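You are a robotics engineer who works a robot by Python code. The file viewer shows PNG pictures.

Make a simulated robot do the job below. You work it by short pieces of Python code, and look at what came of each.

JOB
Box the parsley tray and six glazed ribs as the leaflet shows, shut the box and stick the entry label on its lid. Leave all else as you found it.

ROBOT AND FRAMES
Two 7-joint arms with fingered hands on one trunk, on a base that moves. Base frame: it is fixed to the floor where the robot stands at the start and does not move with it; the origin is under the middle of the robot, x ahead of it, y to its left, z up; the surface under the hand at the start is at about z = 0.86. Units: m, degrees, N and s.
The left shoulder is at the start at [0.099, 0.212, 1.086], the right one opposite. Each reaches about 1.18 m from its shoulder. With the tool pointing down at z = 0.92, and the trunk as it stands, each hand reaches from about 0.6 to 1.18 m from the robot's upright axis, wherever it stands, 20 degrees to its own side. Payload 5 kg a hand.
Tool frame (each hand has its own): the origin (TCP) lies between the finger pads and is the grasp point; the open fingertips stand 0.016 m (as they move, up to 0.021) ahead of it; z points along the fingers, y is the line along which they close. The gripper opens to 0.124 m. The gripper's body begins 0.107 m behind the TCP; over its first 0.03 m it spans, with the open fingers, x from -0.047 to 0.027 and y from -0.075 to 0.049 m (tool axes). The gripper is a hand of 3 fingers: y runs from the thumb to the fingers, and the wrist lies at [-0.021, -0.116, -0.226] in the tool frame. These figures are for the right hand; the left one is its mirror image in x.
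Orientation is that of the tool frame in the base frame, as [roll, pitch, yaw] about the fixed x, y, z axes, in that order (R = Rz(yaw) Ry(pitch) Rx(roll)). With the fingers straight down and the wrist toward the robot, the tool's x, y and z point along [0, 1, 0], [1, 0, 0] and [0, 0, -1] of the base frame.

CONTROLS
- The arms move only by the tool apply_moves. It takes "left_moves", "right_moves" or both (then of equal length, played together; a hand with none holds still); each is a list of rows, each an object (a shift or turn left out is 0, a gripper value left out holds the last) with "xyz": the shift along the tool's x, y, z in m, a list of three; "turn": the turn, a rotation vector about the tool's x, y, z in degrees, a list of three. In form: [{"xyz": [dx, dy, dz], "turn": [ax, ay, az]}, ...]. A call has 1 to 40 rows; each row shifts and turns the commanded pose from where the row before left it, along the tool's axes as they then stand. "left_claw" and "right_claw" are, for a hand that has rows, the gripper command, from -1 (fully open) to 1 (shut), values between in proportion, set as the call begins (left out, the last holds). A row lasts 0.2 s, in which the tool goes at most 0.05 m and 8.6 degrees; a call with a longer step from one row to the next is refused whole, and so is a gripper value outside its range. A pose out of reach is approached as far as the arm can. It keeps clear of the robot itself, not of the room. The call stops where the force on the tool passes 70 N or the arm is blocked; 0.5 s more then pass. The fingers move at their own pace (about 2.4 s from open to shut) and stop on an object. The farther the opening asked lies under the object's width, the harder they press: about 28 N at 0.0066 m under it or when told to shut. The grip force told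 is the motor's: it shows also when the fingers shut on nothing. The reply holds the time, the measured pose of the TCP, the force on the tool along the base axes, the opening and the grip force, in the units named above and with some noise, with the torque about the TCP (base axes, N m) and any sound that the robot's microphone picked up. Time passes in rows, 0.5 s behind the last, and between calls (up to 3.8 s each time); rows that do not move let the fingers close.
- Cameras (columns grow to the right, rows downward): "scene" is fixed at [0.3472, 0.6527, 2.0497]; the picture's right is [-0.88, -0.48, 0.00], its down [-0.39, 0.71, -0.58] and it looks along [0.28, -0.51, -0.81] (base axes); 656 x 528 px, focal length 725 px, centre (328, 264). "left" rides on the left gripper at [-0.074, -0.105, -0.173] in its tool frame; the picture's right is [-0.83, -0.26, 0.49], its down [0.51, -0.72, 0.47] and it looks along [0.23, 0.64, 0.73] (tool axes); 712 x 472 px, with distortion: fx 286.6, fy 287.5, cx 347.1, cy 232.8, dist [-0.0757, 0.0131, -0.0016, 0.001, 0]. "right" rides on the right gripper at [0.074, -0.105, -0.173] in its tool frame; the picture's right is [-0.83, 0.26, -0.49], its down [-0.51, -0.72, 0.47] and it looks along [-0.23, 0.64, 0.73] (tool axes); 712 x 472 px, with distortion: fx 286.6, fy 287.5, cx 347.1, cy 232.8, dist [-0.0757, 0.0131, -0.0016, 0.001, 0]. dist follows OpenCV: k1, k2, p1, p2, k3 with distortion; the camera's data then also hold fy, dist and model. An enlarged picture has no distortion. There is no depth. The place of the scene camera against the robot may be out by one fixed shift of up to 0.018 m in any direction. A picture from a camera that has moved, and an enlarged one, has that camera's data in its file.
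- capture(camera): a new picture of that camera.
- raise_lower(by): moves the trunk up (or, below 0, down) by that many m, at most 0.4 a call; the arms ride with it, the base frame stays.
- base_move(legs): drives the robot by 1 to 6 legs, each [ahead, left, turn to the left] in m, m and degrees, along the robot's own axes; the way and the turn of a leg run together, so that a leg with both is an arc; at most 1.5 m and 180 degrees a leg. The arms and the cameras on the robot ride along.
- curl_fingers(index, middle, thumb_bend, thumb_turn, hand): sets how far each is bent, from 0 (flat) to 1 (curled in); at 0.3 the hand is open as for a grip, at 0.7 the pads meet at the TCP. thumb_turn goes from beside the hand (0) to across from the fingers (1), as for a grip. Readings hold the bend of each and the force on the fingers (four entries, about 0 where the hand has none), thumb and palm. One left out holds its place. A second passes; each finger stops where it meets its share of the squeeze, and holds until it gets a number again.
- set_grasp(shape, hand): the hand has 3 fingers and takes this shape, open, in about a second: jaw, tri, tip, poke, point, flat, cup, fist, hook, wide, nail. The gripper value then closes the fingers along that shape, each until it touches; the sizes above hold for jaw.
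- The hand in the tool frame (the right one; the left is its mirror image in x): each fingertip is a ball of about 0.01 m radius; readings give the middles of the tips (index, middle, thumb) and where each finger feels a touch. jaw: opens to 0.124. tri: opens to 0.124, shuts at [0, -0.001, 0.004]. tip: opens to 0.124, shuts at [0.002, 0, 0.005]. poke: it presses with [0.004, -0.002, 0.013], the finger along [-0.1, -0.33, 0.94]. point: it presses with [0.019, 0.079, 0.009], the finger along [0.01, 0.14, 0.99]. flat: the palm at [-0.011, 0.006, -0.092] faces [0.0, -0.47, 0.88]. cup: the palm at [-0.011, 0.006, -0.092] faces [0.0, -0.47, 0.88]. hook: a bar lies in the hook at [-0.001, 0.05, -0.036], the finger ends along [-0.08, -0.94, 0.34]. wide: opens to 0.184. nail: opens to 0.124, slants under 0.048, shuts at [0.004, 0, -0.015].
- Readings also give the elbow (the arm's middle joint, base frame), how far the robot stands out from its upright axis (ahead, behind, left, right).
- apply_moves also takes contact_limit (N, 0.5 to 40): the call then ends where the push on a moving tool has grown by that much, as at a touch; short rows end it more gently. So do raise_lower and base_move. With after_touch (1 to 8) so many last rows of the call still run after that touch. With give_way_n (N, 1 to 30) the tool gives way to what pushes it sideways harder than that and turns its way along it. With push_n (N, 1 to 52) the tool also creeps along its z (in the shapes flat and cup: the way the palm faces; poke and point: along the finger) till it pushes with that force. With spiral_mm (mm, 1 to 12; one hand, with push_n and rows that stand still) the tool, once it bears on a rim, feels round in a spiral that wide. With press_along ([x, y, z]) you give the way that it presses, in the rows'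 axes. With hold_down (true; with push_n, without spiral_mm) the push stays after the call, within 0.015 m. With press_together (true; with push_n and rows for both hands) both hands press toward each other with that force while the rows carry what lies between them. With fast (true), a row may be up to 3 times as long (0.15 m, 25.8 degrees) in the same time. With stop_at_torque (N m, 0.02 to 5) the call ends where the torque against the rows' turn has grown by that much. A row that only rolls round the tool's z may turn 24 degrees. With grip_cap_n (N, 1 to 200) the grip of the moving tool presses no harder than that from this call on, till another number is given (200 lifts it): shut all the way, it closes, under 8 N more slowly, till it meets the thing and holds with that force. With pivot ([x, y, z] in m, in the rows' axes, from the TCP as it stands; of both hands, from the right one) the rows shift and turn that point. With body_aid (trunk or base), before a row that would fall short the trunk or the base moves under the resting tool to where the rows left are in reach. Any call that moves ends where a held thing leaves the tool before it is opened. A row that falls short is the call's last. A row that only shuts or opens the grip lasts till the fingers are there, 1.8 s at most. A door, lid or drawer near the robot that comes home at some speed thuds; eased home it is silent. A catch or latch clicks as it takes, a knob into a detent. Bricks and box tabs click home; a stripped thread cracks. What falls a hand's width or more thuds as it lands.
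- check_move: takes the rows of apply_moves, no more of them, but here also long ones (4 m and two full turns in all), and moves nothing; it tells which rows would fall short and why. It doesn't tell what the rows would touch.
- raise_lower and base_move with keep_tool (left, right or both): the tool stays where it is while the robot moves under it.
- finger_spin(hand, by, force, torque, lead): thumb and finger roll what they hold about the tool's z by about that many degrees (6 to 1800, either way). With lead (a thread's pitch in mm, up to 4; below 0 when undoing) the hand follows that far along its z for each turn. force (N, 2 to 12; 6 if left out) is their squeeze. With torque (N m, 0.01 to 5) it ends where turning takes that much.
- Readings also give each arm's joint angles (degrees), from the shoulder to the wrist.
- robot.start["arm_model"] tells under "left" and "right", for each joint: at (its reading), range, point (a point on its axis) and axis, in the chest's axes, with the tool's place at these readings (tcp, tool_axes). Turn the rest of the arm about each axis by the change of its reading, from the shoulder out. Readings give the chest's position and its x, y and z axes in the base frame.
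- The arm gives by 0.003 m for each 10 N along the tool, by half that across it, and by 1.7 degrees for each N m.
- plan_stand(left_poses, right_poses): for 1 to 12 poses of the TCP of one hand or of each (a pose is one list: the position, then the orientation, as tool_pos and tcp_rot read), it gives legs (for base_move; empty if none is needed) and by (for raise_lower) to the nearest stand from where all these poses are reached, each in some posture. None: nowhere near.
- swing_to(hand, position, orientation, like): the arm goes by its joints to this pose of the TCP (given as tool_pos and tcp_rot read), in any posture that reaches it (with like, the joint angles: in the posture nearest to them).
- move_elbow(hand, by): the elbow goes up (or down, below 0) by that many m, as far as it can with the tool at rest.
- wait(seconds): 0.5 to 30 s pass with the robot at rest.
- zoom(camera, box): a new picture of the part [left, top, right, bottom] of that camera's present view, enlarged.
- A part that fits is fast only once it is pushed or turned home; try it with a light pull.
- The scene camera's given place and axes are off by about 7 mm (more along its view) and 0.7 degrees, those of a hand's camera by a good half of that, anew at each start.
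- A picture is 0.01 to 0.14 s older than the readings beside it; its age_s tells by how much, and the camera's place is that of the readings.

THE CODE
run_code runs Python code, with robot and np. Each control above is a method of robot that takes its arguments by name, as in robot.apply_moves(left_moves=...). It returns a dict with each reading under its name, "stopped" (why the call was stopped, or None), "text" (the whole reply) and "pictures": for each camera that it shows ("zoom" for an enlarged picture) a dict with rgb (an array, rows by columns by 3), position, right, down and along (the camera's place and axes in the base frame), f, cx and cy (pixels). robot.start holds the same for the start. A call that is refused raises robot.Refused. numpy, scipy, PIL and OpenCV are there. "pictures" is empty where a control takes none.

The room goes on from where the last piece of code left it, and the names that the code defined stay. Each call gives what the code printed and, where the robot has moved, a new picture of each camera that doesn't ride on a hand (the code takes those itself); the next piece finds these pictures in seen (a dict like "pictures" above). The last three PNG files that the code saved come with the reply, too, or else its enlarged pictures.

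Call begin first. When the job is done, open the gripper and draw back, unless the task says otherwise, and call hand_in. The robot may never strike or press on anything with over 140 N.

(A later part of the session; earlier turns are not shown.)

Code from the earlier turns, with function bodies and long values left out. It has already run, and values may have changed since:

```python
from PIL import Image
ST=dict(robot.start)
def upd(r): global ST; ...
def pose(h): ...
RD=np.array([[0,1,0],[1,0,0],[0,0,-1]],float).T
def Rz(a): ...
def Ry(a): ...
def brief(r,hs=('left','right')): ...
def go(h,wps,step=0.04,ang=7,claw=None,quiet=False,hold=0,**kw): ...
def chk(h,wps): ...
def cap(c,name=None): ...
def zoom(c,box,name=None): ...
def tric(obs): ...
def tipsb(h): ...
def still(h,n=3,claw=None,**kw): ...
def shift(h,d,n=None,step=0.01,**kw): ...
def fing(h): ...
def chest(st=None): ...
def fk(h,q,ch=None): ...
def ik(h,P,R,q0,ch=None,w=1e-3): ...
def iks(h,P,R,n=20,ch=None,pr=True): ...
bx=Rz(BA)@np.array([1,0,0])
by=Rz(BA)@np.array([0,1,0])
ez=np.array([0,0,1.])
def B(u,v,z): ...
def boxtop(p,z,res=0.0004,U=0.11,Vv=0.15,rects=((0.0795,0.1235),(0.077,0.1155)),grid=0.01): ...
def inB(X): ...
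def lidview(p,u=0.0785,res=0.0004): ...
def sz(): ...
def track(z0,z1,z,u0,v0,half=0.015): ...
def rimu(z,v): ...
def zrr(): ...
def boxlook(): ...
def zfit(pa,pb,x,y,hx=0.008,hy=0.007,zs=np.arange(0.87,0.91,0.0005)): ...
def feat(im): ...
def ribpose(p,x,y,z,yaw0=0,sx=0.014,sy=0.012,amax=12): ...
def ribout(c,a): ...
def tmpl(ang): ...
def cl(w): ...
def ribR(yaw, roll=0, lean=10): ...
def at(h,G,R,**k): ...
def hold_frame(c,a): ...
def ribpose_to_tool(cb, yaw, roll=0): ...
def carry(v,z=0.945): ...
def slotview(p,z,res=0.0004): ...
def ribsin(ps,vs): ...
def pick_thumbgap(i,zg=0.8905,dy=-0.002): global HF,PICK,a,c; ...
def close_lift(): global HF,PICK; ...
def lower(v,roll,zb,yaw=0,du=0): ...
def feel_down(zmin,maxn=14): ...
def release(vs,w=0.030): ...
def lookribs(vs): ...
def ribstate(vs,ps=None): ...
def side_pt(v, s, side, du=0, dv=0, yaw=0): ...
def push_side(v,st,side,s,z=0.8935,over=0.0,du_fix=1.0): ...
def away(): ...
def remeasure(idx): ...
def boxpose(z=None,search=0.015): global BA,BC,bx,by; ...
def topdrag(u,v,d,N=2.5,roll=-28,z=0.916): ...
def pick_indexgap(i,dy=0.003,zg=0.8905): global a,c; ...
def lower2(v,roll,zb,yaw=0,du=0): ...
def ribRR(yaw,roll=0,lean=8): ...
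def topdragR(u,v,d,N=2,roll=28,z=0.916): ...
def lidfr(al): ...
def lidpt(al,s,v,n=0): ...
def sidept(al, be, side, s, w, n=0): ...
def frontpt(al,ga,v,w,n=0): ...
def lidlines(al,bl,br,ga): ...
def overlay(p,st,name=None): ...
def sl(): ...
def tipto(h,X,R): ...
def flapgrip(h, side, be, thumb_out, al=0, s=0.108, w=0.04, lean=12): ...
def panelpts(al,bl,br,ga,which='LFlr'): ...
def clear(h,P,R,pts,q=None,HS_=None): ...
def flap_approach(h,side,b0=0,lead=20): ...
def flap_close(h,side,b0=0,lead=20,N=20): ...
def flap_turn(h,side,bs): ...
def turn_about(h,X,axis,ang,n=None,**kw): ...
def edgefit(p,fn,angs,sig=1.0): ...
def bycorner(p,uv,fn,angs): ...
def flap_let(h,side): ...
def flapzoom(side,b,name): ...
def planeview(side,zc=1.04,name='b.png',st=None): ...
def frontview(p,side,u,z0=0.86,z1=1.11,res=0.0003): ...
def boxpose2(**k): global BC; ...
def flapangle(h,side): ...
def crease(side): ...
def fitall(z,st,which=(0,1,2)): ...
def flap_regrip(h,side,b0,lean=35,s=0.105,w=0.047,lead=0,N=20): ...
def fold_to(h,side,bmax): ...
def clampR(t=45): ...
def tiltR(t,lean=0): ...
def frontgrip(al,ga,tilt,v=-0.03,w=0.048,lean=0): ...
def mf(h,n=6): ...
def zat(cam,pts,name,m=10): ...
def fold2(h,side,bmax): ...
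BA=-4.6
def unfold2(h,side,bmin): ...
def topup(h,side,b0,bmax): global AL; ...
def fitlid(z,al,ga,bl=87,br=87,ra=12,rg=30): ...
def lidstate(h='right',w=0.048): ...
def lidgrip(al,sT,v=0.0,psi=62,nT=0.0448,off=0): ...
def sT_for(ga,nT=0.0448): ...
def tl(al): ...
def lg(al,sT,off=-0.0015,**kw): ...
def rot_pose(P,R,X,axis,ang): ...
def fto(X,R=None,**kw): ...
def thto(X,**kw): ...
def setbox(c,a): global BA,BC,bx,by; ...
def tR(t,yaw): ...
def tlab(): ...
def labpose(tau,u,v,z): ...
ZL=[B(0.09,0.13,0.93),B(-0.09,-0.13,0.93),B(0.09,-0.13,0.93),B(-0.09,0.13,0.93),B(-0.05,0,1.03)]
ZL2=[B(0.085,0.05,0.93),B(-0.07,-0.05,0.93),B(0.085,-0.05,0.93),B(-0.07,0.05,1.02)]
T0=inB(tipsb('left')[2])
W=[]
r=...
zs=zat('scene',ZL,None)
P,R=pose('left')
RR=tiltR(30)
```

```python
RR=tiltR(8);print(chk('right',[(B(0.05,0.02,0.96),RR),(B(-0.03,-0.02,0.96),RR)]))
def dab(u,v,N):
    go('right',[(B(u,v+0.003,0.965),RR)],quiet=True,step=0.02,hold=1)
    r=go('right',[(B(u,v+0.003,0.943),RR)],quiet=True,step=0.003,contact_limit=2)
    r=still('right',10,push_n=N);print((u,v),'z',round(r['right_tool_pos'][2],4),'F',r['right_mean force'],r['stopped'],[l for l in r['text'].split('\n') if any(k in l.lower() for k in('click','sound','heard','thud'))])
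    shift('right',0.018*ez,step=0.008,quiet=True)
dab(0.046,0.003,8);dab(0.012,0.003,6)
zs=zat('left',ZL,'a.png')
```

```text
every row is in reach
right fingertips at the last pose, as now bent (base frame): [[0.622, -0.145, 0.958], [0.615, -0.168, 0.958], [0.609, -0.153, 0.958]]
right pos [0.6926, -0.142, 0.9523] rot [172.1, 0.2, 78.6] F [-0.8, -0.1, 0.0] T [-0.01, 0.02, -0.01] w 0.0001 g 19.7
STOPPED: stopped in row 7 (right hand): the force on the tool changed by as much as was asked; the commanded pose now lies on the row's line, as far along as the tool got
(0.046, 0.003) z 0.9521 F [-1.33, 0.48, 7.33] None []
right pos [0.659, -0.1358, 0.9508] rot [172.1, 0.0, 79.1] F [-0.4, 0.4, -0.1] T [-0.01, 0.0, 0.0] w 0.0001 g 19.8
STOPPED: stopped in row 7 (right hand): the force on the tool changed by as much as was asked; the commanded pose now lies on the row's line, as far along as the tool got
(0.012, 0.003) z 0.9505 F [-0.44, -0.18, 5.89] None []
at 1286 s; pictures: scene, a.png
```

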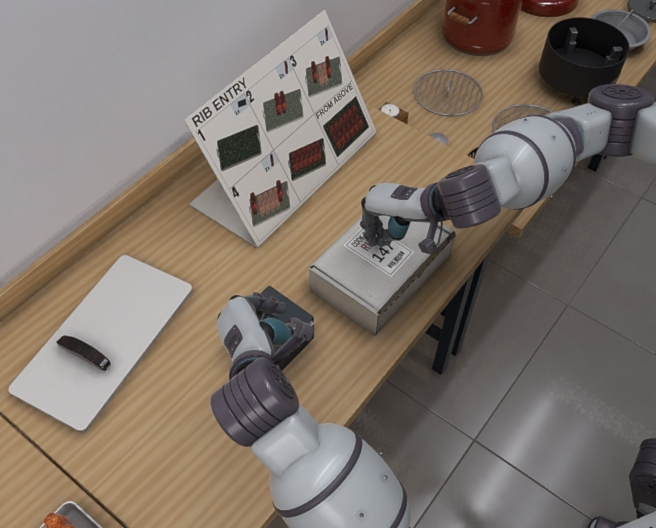

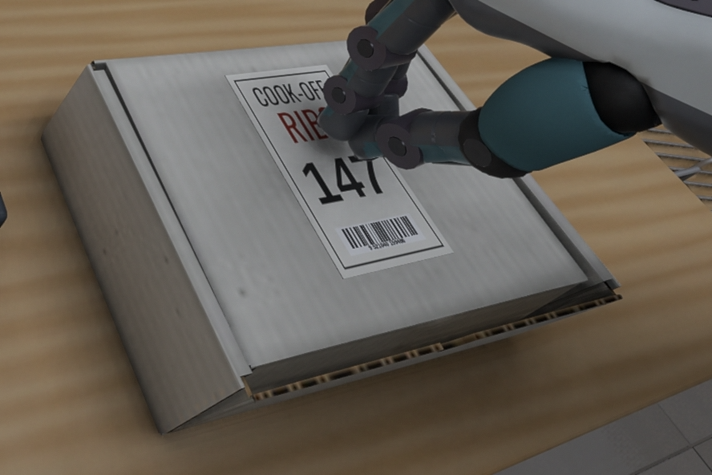

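```python
for u,v,N in ((0.05,0.021,8),(0.05,-0.015,8),(0.012,0.021,7),(0.012,-0.015,7),(-0.028,-0.015,5),(-0.028,0.021,5)): dab(u,v,N)
go('right',[(B(-0.03,-0.02,1.0),RR),(B(-0.04,-0.2,1.04),tiltR(20))],quiet=True)
zl2=zat('left',ZL,'a.png');zs=zat('scene',ZL,None)
Image.fromarray(boxtop(zs,0.934)).save('c.png')
```

```text
right pos [0.7, -0.1252, 0.9517] rot [171.8, -0.2, 78.6] F [0.6, -0.7, 0.4] T [-0.01, 0.02, 0.03] w 0.0001 g 19.9
STOPPED: stopped in row 6 (right hand): the force on the tool changed by as much as was asked; the commanded pose now lies on the row's line, as far along as the tool got
(0.05, 0.021) z 0.9513 F [-1.99, -0.31, 6.91] None []
right pos [0.6945, -0.16, 0.9524] rot [171.9, 0.0, 78.8] F [0.2, 0.8, 0.2] T [-0.03, -0.01, 0.0] w 0.0001 g 20.1
STOPPED: stopped in row 7 (right hand): the force on the tool changed by as much as was asked; the commanded pose now lies on the row's line, as far along as the tool got
(0.05, -0.015) z 0.9516 F [-1.65, 0.66, 7.26] None []
right pos [0.6618, -0.1186, 0.951] rot [171.9, 0.0, 78.7] F [-0.3, 0.3, 0.1] T [0.01, 0.01, -0.03] w 0.0001 g 19.9
STOPPED: stopped in row 7 (right hand): the force on the tool changed by as much as was asked; the commanded pose now lies on the row's line, as far along as the tool got
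(0.012, 0.021) z 0.9513 F [-0.51, -0.33, 6.64] None []
right pos [0.657, -0.1525, 0.9503] rot [172.2, 0.0, 79.0] F [-0.3, 0.3, 0.0] T [0.01, -0.02, -0.02] w 0.0001 g 20.2
STOPPED: stopped in row 7 (right hand): the force on the tool changed by as much as was asked; the commanded pose now lies on the row's line, as far along as the tool got
(0.012, -0.015) z 0.95 F [-1.14, 0.73, 6.37] None []
right pos [0.6173, -0.1458, 0.9498] rot [171.8, 0.3, 78.9] F [-0.6, -0.9, 0.7] T [0.0, -0.03, 0.0] w 0.0001 g 19.8
STOPPED: stopped in row 8 (right hand): the force on the tool changed by as much as was asked; the commanded pose now lies on the row's line, as far along as the tool got
(-0.028, -0.015) z 0.9493 F [-0.6, 0.06, 4.27] None []
right pos [0.6232, -0.1089, 0.9489] rot [172.2, -0.1, 78.9] F [0.7, 0.5, -0.6] T [0.01, -0.01, 0.02] w 0.0001 g 19.9
STOPPED: stopped in row 8 (right hand): the force on the tool changed by as much as was asked; the commanded pose now lies on the row's line, as far along as the tool got
(-0.028, 0.021) z 0.9487 F [-0.37, 0.15, 4.59] None []
at 1332 s; pictures: scene, a.png, c.png
```

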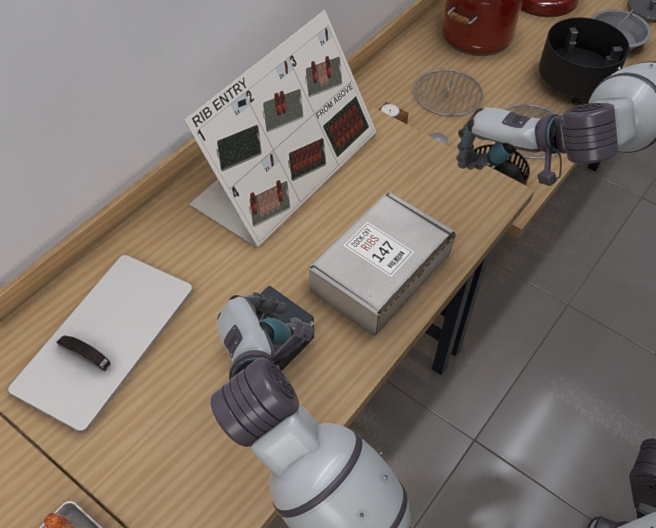

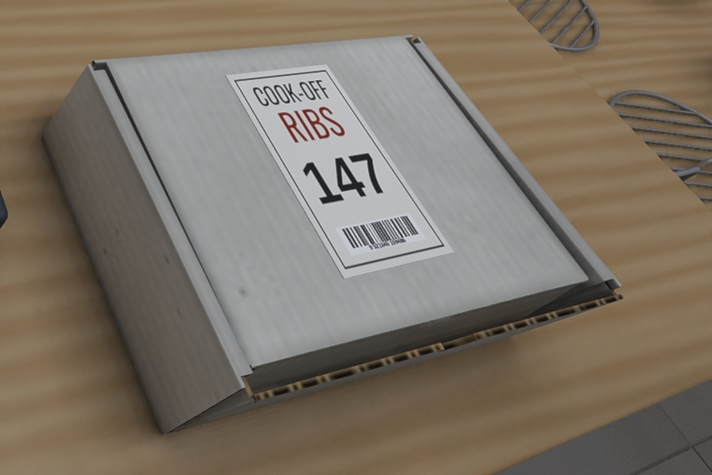

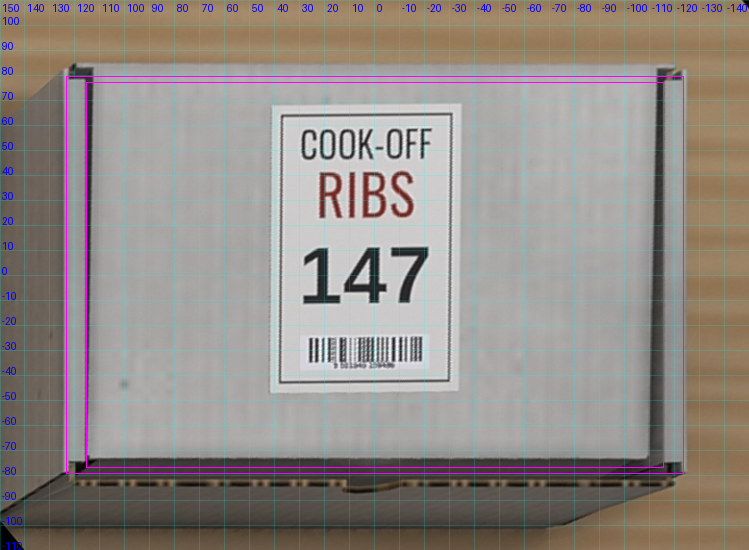

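```python
R=tiltR(33)
go('right',[(B(-0.07,-0.02,1.0),R)],quiet=True,claw=cl(0.09));still('right',4);fing('right')
fto(B(-0.015,0.003,0.962),R,step=0.012)
print(np.round([inB(t) for t in tipsb('right')],4).tolist())
r=fto(B(-0.015,0.003,0.938),R,step=0.003,contact_limit=1.5)
pa=[float(x) for x in R.T@(-ez)]
r=still('right',8,push_n=2.5,press_along=pa);print(r['right_mean force']);fing('right')
P,Rr=pose('right');row=[float(x) for x in Rr.T@(-0.001*by)]
for k in range(2):
    r=upd(robot.apply_moves(right_moves=[{'xyz':row}]*5+[{'xyz':[0,0,0]}]*4,push_n=2.5,press_along=pa));print(r['right_mean force'],r['right_force'],r['stopped'],np.round(inB(tipsb('right')[1]),4))
shift('right',0.02*ez,step=0.008,quiet=True)
go('right',[(B(-0.08,-0.03,1.02),R),(B(-0.04,-0.22,1.06),tiltR(20))],quiet=True)
zs=zat('scene',ZL,None)
Image.fromarray(boxtop(zs,0.934)).save('c.png')
```

```text
right jaw [0.41, 0.41, 0.42, 0.99] [[0.0086, 0.0557, 0.0053], [-0.0152, 0.0536, 0.005], [-0.0001, -0.0565, 0.0024]] w 0.0884 ff [0.0, 0.0, 0.0, 0.0, 0.0, 0.1] touch None
[[-0.013, 0.017, 0.9613], [-0.0149, -0.0068, 0.9604], [-0.1085, 0.0083, 0.9024]]
right pos [0.5864, -0.1211, 0.9174] rot [146.7, 0.1, 78.7] F [0.3, 0.2, 1.0] T [-0.03, -0.02, -0.02] w 0.0885 g 0.1
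STOPPED: stopped in row 9 (right hand): the force on the tool changed by as much as was asked; the commanded pose now lies on the row's line, as far along as the tool got
[0.04, -0.17, 2.12]
right jaw [0.41, 0.41, 0.42, 0.99] [[0.0086, 0.0557, 0.0053], [-0.0162, 0.0556, 0.0048], [-0.0001, -0.0565, 0.0024]] w 0.0888 ff [0.2, 2.5, 0.0, 0.0, 0.1, 0.1] touch [None, [-0.0149, 0.055, 0.0158], None]
[0.21, 0.74, 2.45] [-1.1, 0.6, 3.1] None [-0.0153 -0.0154  0.9422]
[-0.05, 0.26, 1.84] [-1.7, -0.4, 4.0] None [-0.0156 -0.0202  0.9439]
at 1350 s; pictures: scene, c.png
```

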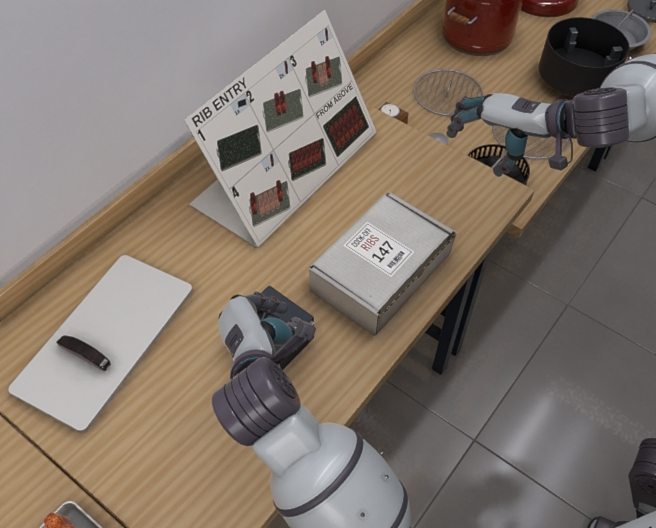

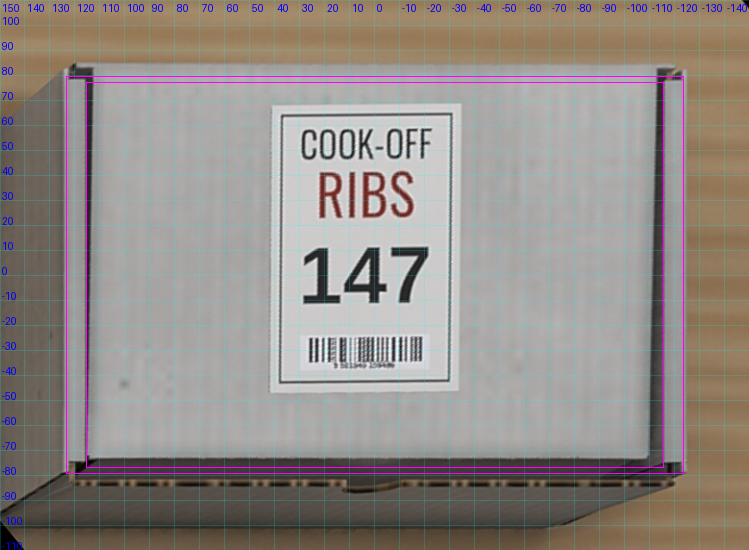

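```python
R=tiltR(39)
go('right',[(B(-0.09,-0.02,1.0),R)],quiet=True,claw=-1);still('right',4)
upd(robot.curl_fingers(thumb_bend=0.62,hand='right'));fing('right')
t=np.array(ST['right_fingertips']);X=B(-0.028,0.003,0.943)
Pt=X-R@((t[0]+t[1])/2);print('tips at touch',np.round([inB(Pt+R@x) for x in t],4).tolist())
thumb=inB(Pt+R@t[2])
if thumb[0]<-0.1 and thumb[2]>0.877:
    fto(B(-0.028,0.003,0.96),R,step=0.01,contact_limit=4)
    if not ST['stopped']:
        r=fto(B(-0.028,0.003,0.937),R,step=0.003,contact_limit=1.5)
        pa=[float(x) for x in R.T@(-ez)]
        r=still('right',8,push_n=2,press_along=pa);print(r['right_mean force']);fing('right')
        P,Rr=pose('right');row=[float(x) for x in Rr.T@(0.001*by)]
        for k in range(2):
            r=upd(robot.apply_moves(right_moves=[{'xyz':row}]*4+[{'xyz':[0,0,0]}]*4,push_n=2,press_along=pa));print(r['right_mean force'],r['right_force'],r['stopped'],np.round(inB(tipsb('right')[1]),4))
    shift('right',0.02*ez,step=0.008,quiet=True)
go('right',[(B(-0.10,-0.03,1.02),R),(B(-0.04,-0.22,1.06),tiltR(20))],quiet=True)
zs=zat('scene',ZL,None)
Image.fromarray(boxtop(zs,0.934)).save('c.png')
```

```text
right fingers [0.3, 0.3, 0.35, 0.97] [[0.0093, 0.0714, 0.004], [-0.0158, 0.071, 0.0046], [0.0039, -0.043, 0.0066]] w 0.0991 ff [0.1, 0.1, 0.1, 0.1, 0.1, 0.0] touch None
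tips at touch [[-0.028, 0.0156, 0.9434], [-0.028, -0.0095, 0.9426], [-0.1153, 0.0102, 0.8693]]
at 1357 s; pictures: scene, c.png
```

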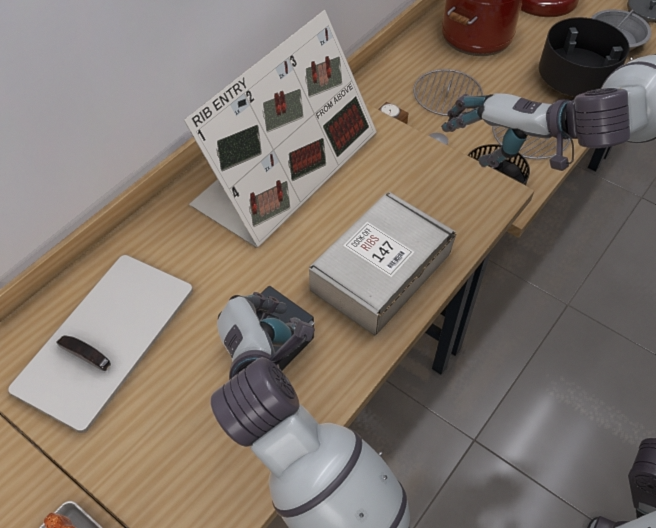

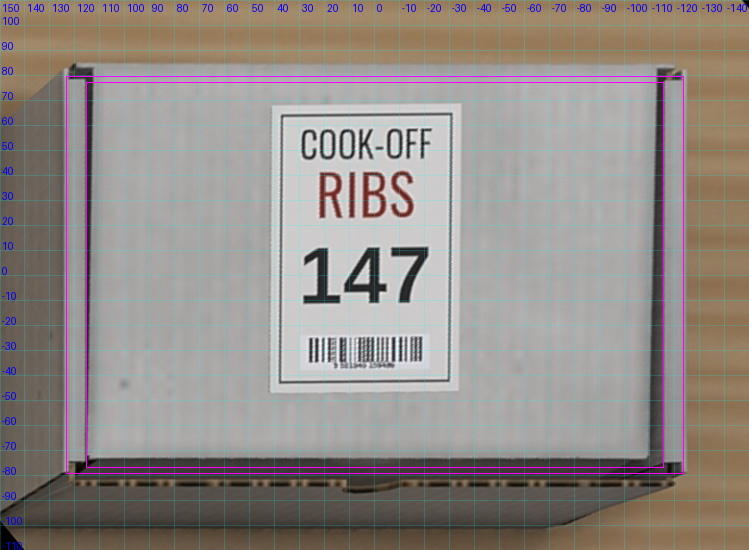

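```python
R=tiltR(38)
go('right',[(B(-0.09,-0.02,1.0),R)],quiet=True)
upd(robot.curl_fingers(thumb_bend=0.66,hand='right'));upd(robot.wait(seconds=1.5));fing('right')
t=np.array(ST['right_fingertips']);X=B(-0.030,0.003,0.943)
Pt=X-R@((t[0]+t[1])/2);print('tips at touch',np.round([inB(Pt+R@x) for x in t],4).tolist())
thumb=inB(Pt+R@t[2])
if thumb[0]<-0.099 and thumb[2]>0.877:
    fto(B(-0.030,0.003,0.96),R,step=0.01,contact_limit=4)
    if not ST['stopped']:
        r=fto(B(-0.030,0.003,0.937),R,step=0.003,contact_limit=1.5)
        pa=[float(x) for x in R.T@(-ez)]
        r=still('right',8,push_n=2,press_along=pa);print(r['right_mean force']);fing('right')
        P,Rr=pose('right');row=[float(x) for x in Rr.T@(0.001*by)]
        for k in range(2):
            r=upd(robot.apply_moves(right_moves=[{'xyz':row}]*4+[{'xyz':[0,0,0]}]*4,push_n=2,press_along=pa));print(r['right_mean force'],r['right_force'],r['stopped'],np.round(inB(tipsb('right')[1]),4))
    shift('right',0.02*ez,step=0.008,quiet=True)
go('right',[(B(-0.10,-0.03,1.02),R),(B(-0.04,-0.22,1.06),tiltR(20))],quiet=True)
zs=zat('scene',ZL,None)
Image.fromarray(boxtop(zs,0.934)).save('c.png')
```

```text
right fingers [0.3, 0.3, 0.48, 0.98] [[0.0071, 0.0708, 0.0042], [-0.0158, 0.071, 0.0046], [0.0082, -0.0177, 0.0025]] w 0.0725 ff [0.0, 0.1, 0.1, 0.1, 0.0, 0.1] touch None
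tips at touch [[-0.0302, 0.0145, 0.9431], [-0.0298, -0.0084, 0.9429], [-0.101, 0.0156, 0.8899]]
right pos [0.5621, -0.1152, 0.901] rot [141.7, 0.4, 79.1] F [0.5, -0.2, 1.4] T [-0.02, -0.07, 0.03] w 0.073 g 0.6
STOPPED: stopped in row 9 (right hand): the force on the tool changed by as much as was asked; the commanded pose now lies on the row's line, as far along as the tool got
[0.11, 0.08, 1.68]
right fingers [0.3, 0.3, 0.48, 0.98] [[0.0091, 0.0708, 0.0041], [-0.015, 0.0713, 0.005], [0.0082, -0.0177, 0.0025]] w 0.0731 ff [0.8, 1.0, 0.0, 0.0, 0.1, 0.0] touch [[0.0087, 0.0663, 0.0109], [-0.0153, 0.0672, 0.0123], None]
[-0.12, -0.44, 1.65] [0.5, -0.6, 1.8] None [-0.0279 -0.0049  0.9412]
[-0.17, -0.76, 2.06] [0.2, -0.3, 1.9] None [-0.0277 -0.0007  0.941 ]
at 1376 s; pictures: scene, c.png
```

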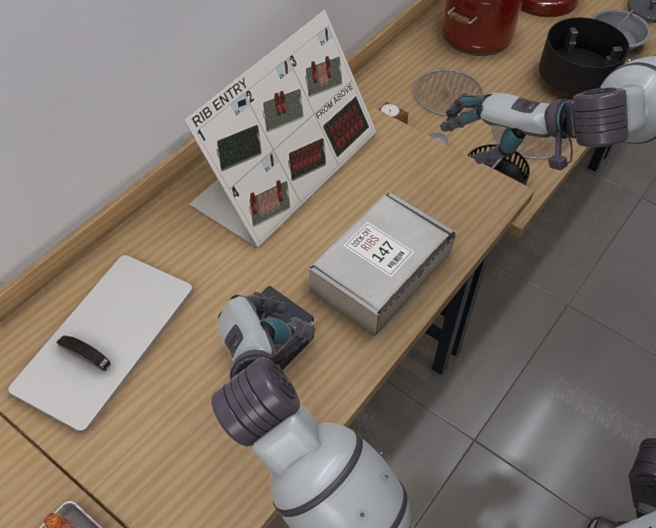

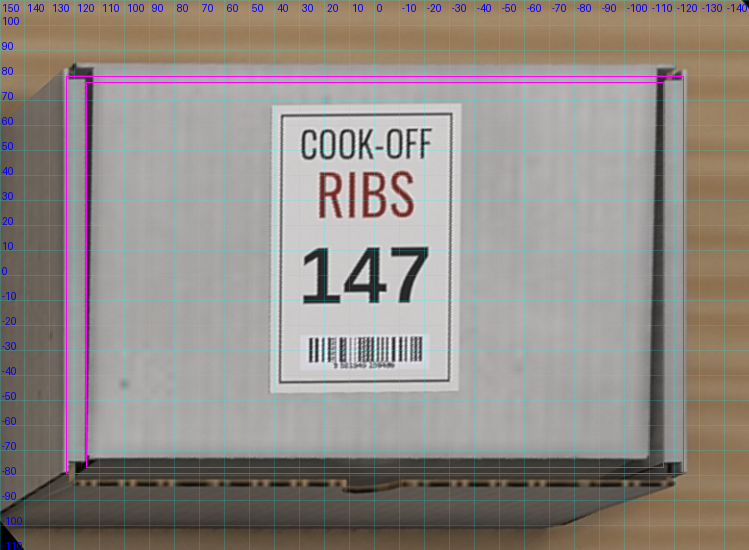

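```python
upd(robot.set_grasp(shape='jaw',hand='right'))
go('right',[(np.array([0.52,-0.42,1.15]),Rz(0)@RD)],claw=-1,quiet=True)
go('left',[(np.array([0.60,0.2,1.16]),clampR()),(np.array([0.50,0.30,1.16]),Rz(-10)@RD)],claw=-1,quiet=True)
r=upd(robot.base_move(legs=[[-0.1,0,0]]));print(r['stopped'],r['robot x, y, heading'])
upd(robot.wait(seconds=8))
p=cap('scene');s0=robot.start['pictures']['scene']['rgb']
Image.fromarray(np.hstack([s0,p['rgb']])).save('a.png')
zs=zat('scene',[B(0.09,0.13,0.93),B(-0.09,-0.13,0.93),B(0.09,-0.13,0.93),B(-0.09,0.13,0.86)],'b.png',m=8)
zoom('scene',[180,0,400,250],'c.png')
brief(ST)
```

```text
None [-0.2231, -0.109, -0.2]
left pos [0.3984, 0.3011, 1.1588] rot [-179.9, 0.0, 80.0] F [0.8, 0.6, 1.0] T [-0.03, 0.01, 0.01] w 0.117 g 0.0
right pos [0.4171, -0.4188, 1.1488] rot [-179.8, 0.0, 90.0] F [-0.1, -0.8, 0.5] T [0.01, -0.04, -0.02] w 0.1239 g 0.1
at 1392 s; pictures: scene, a.png, b.png, c.png
```

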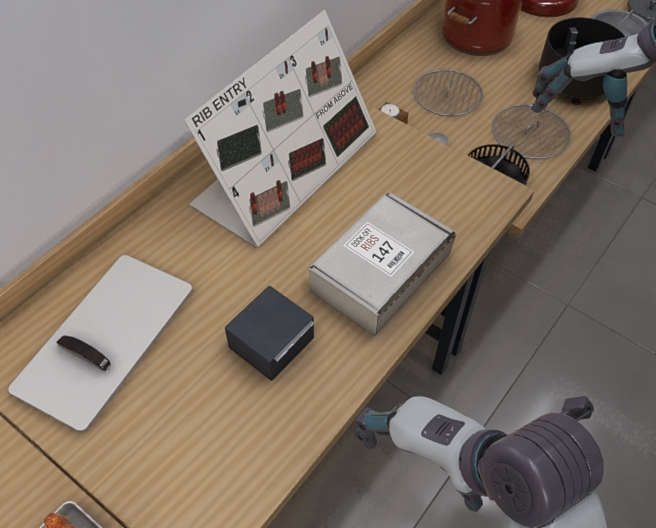

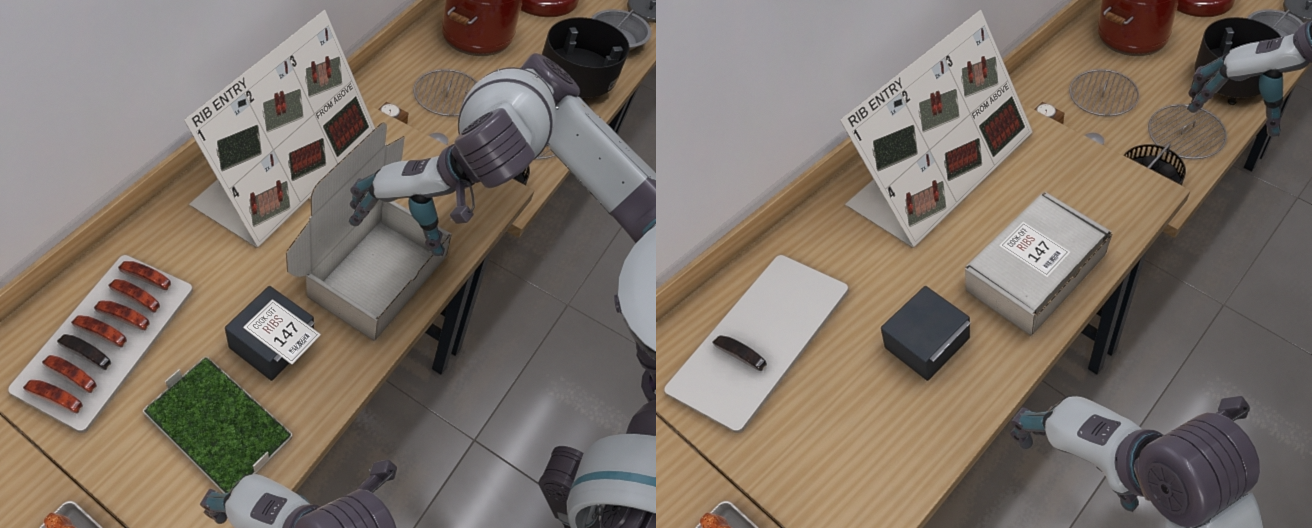

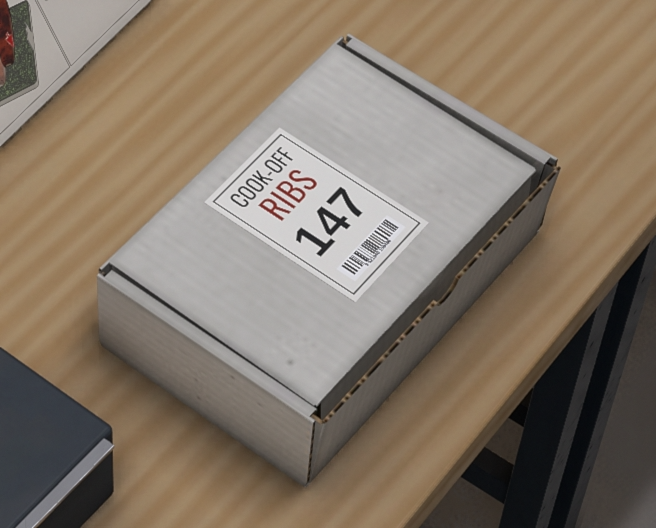

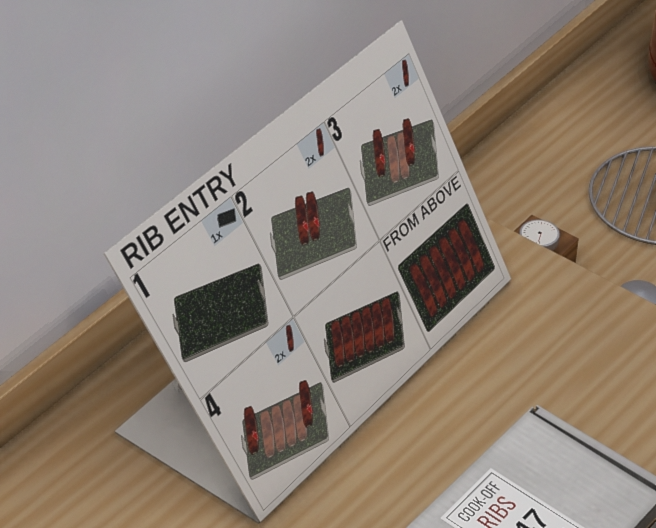

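Request:
hand_in()

```text
Handed in.
```

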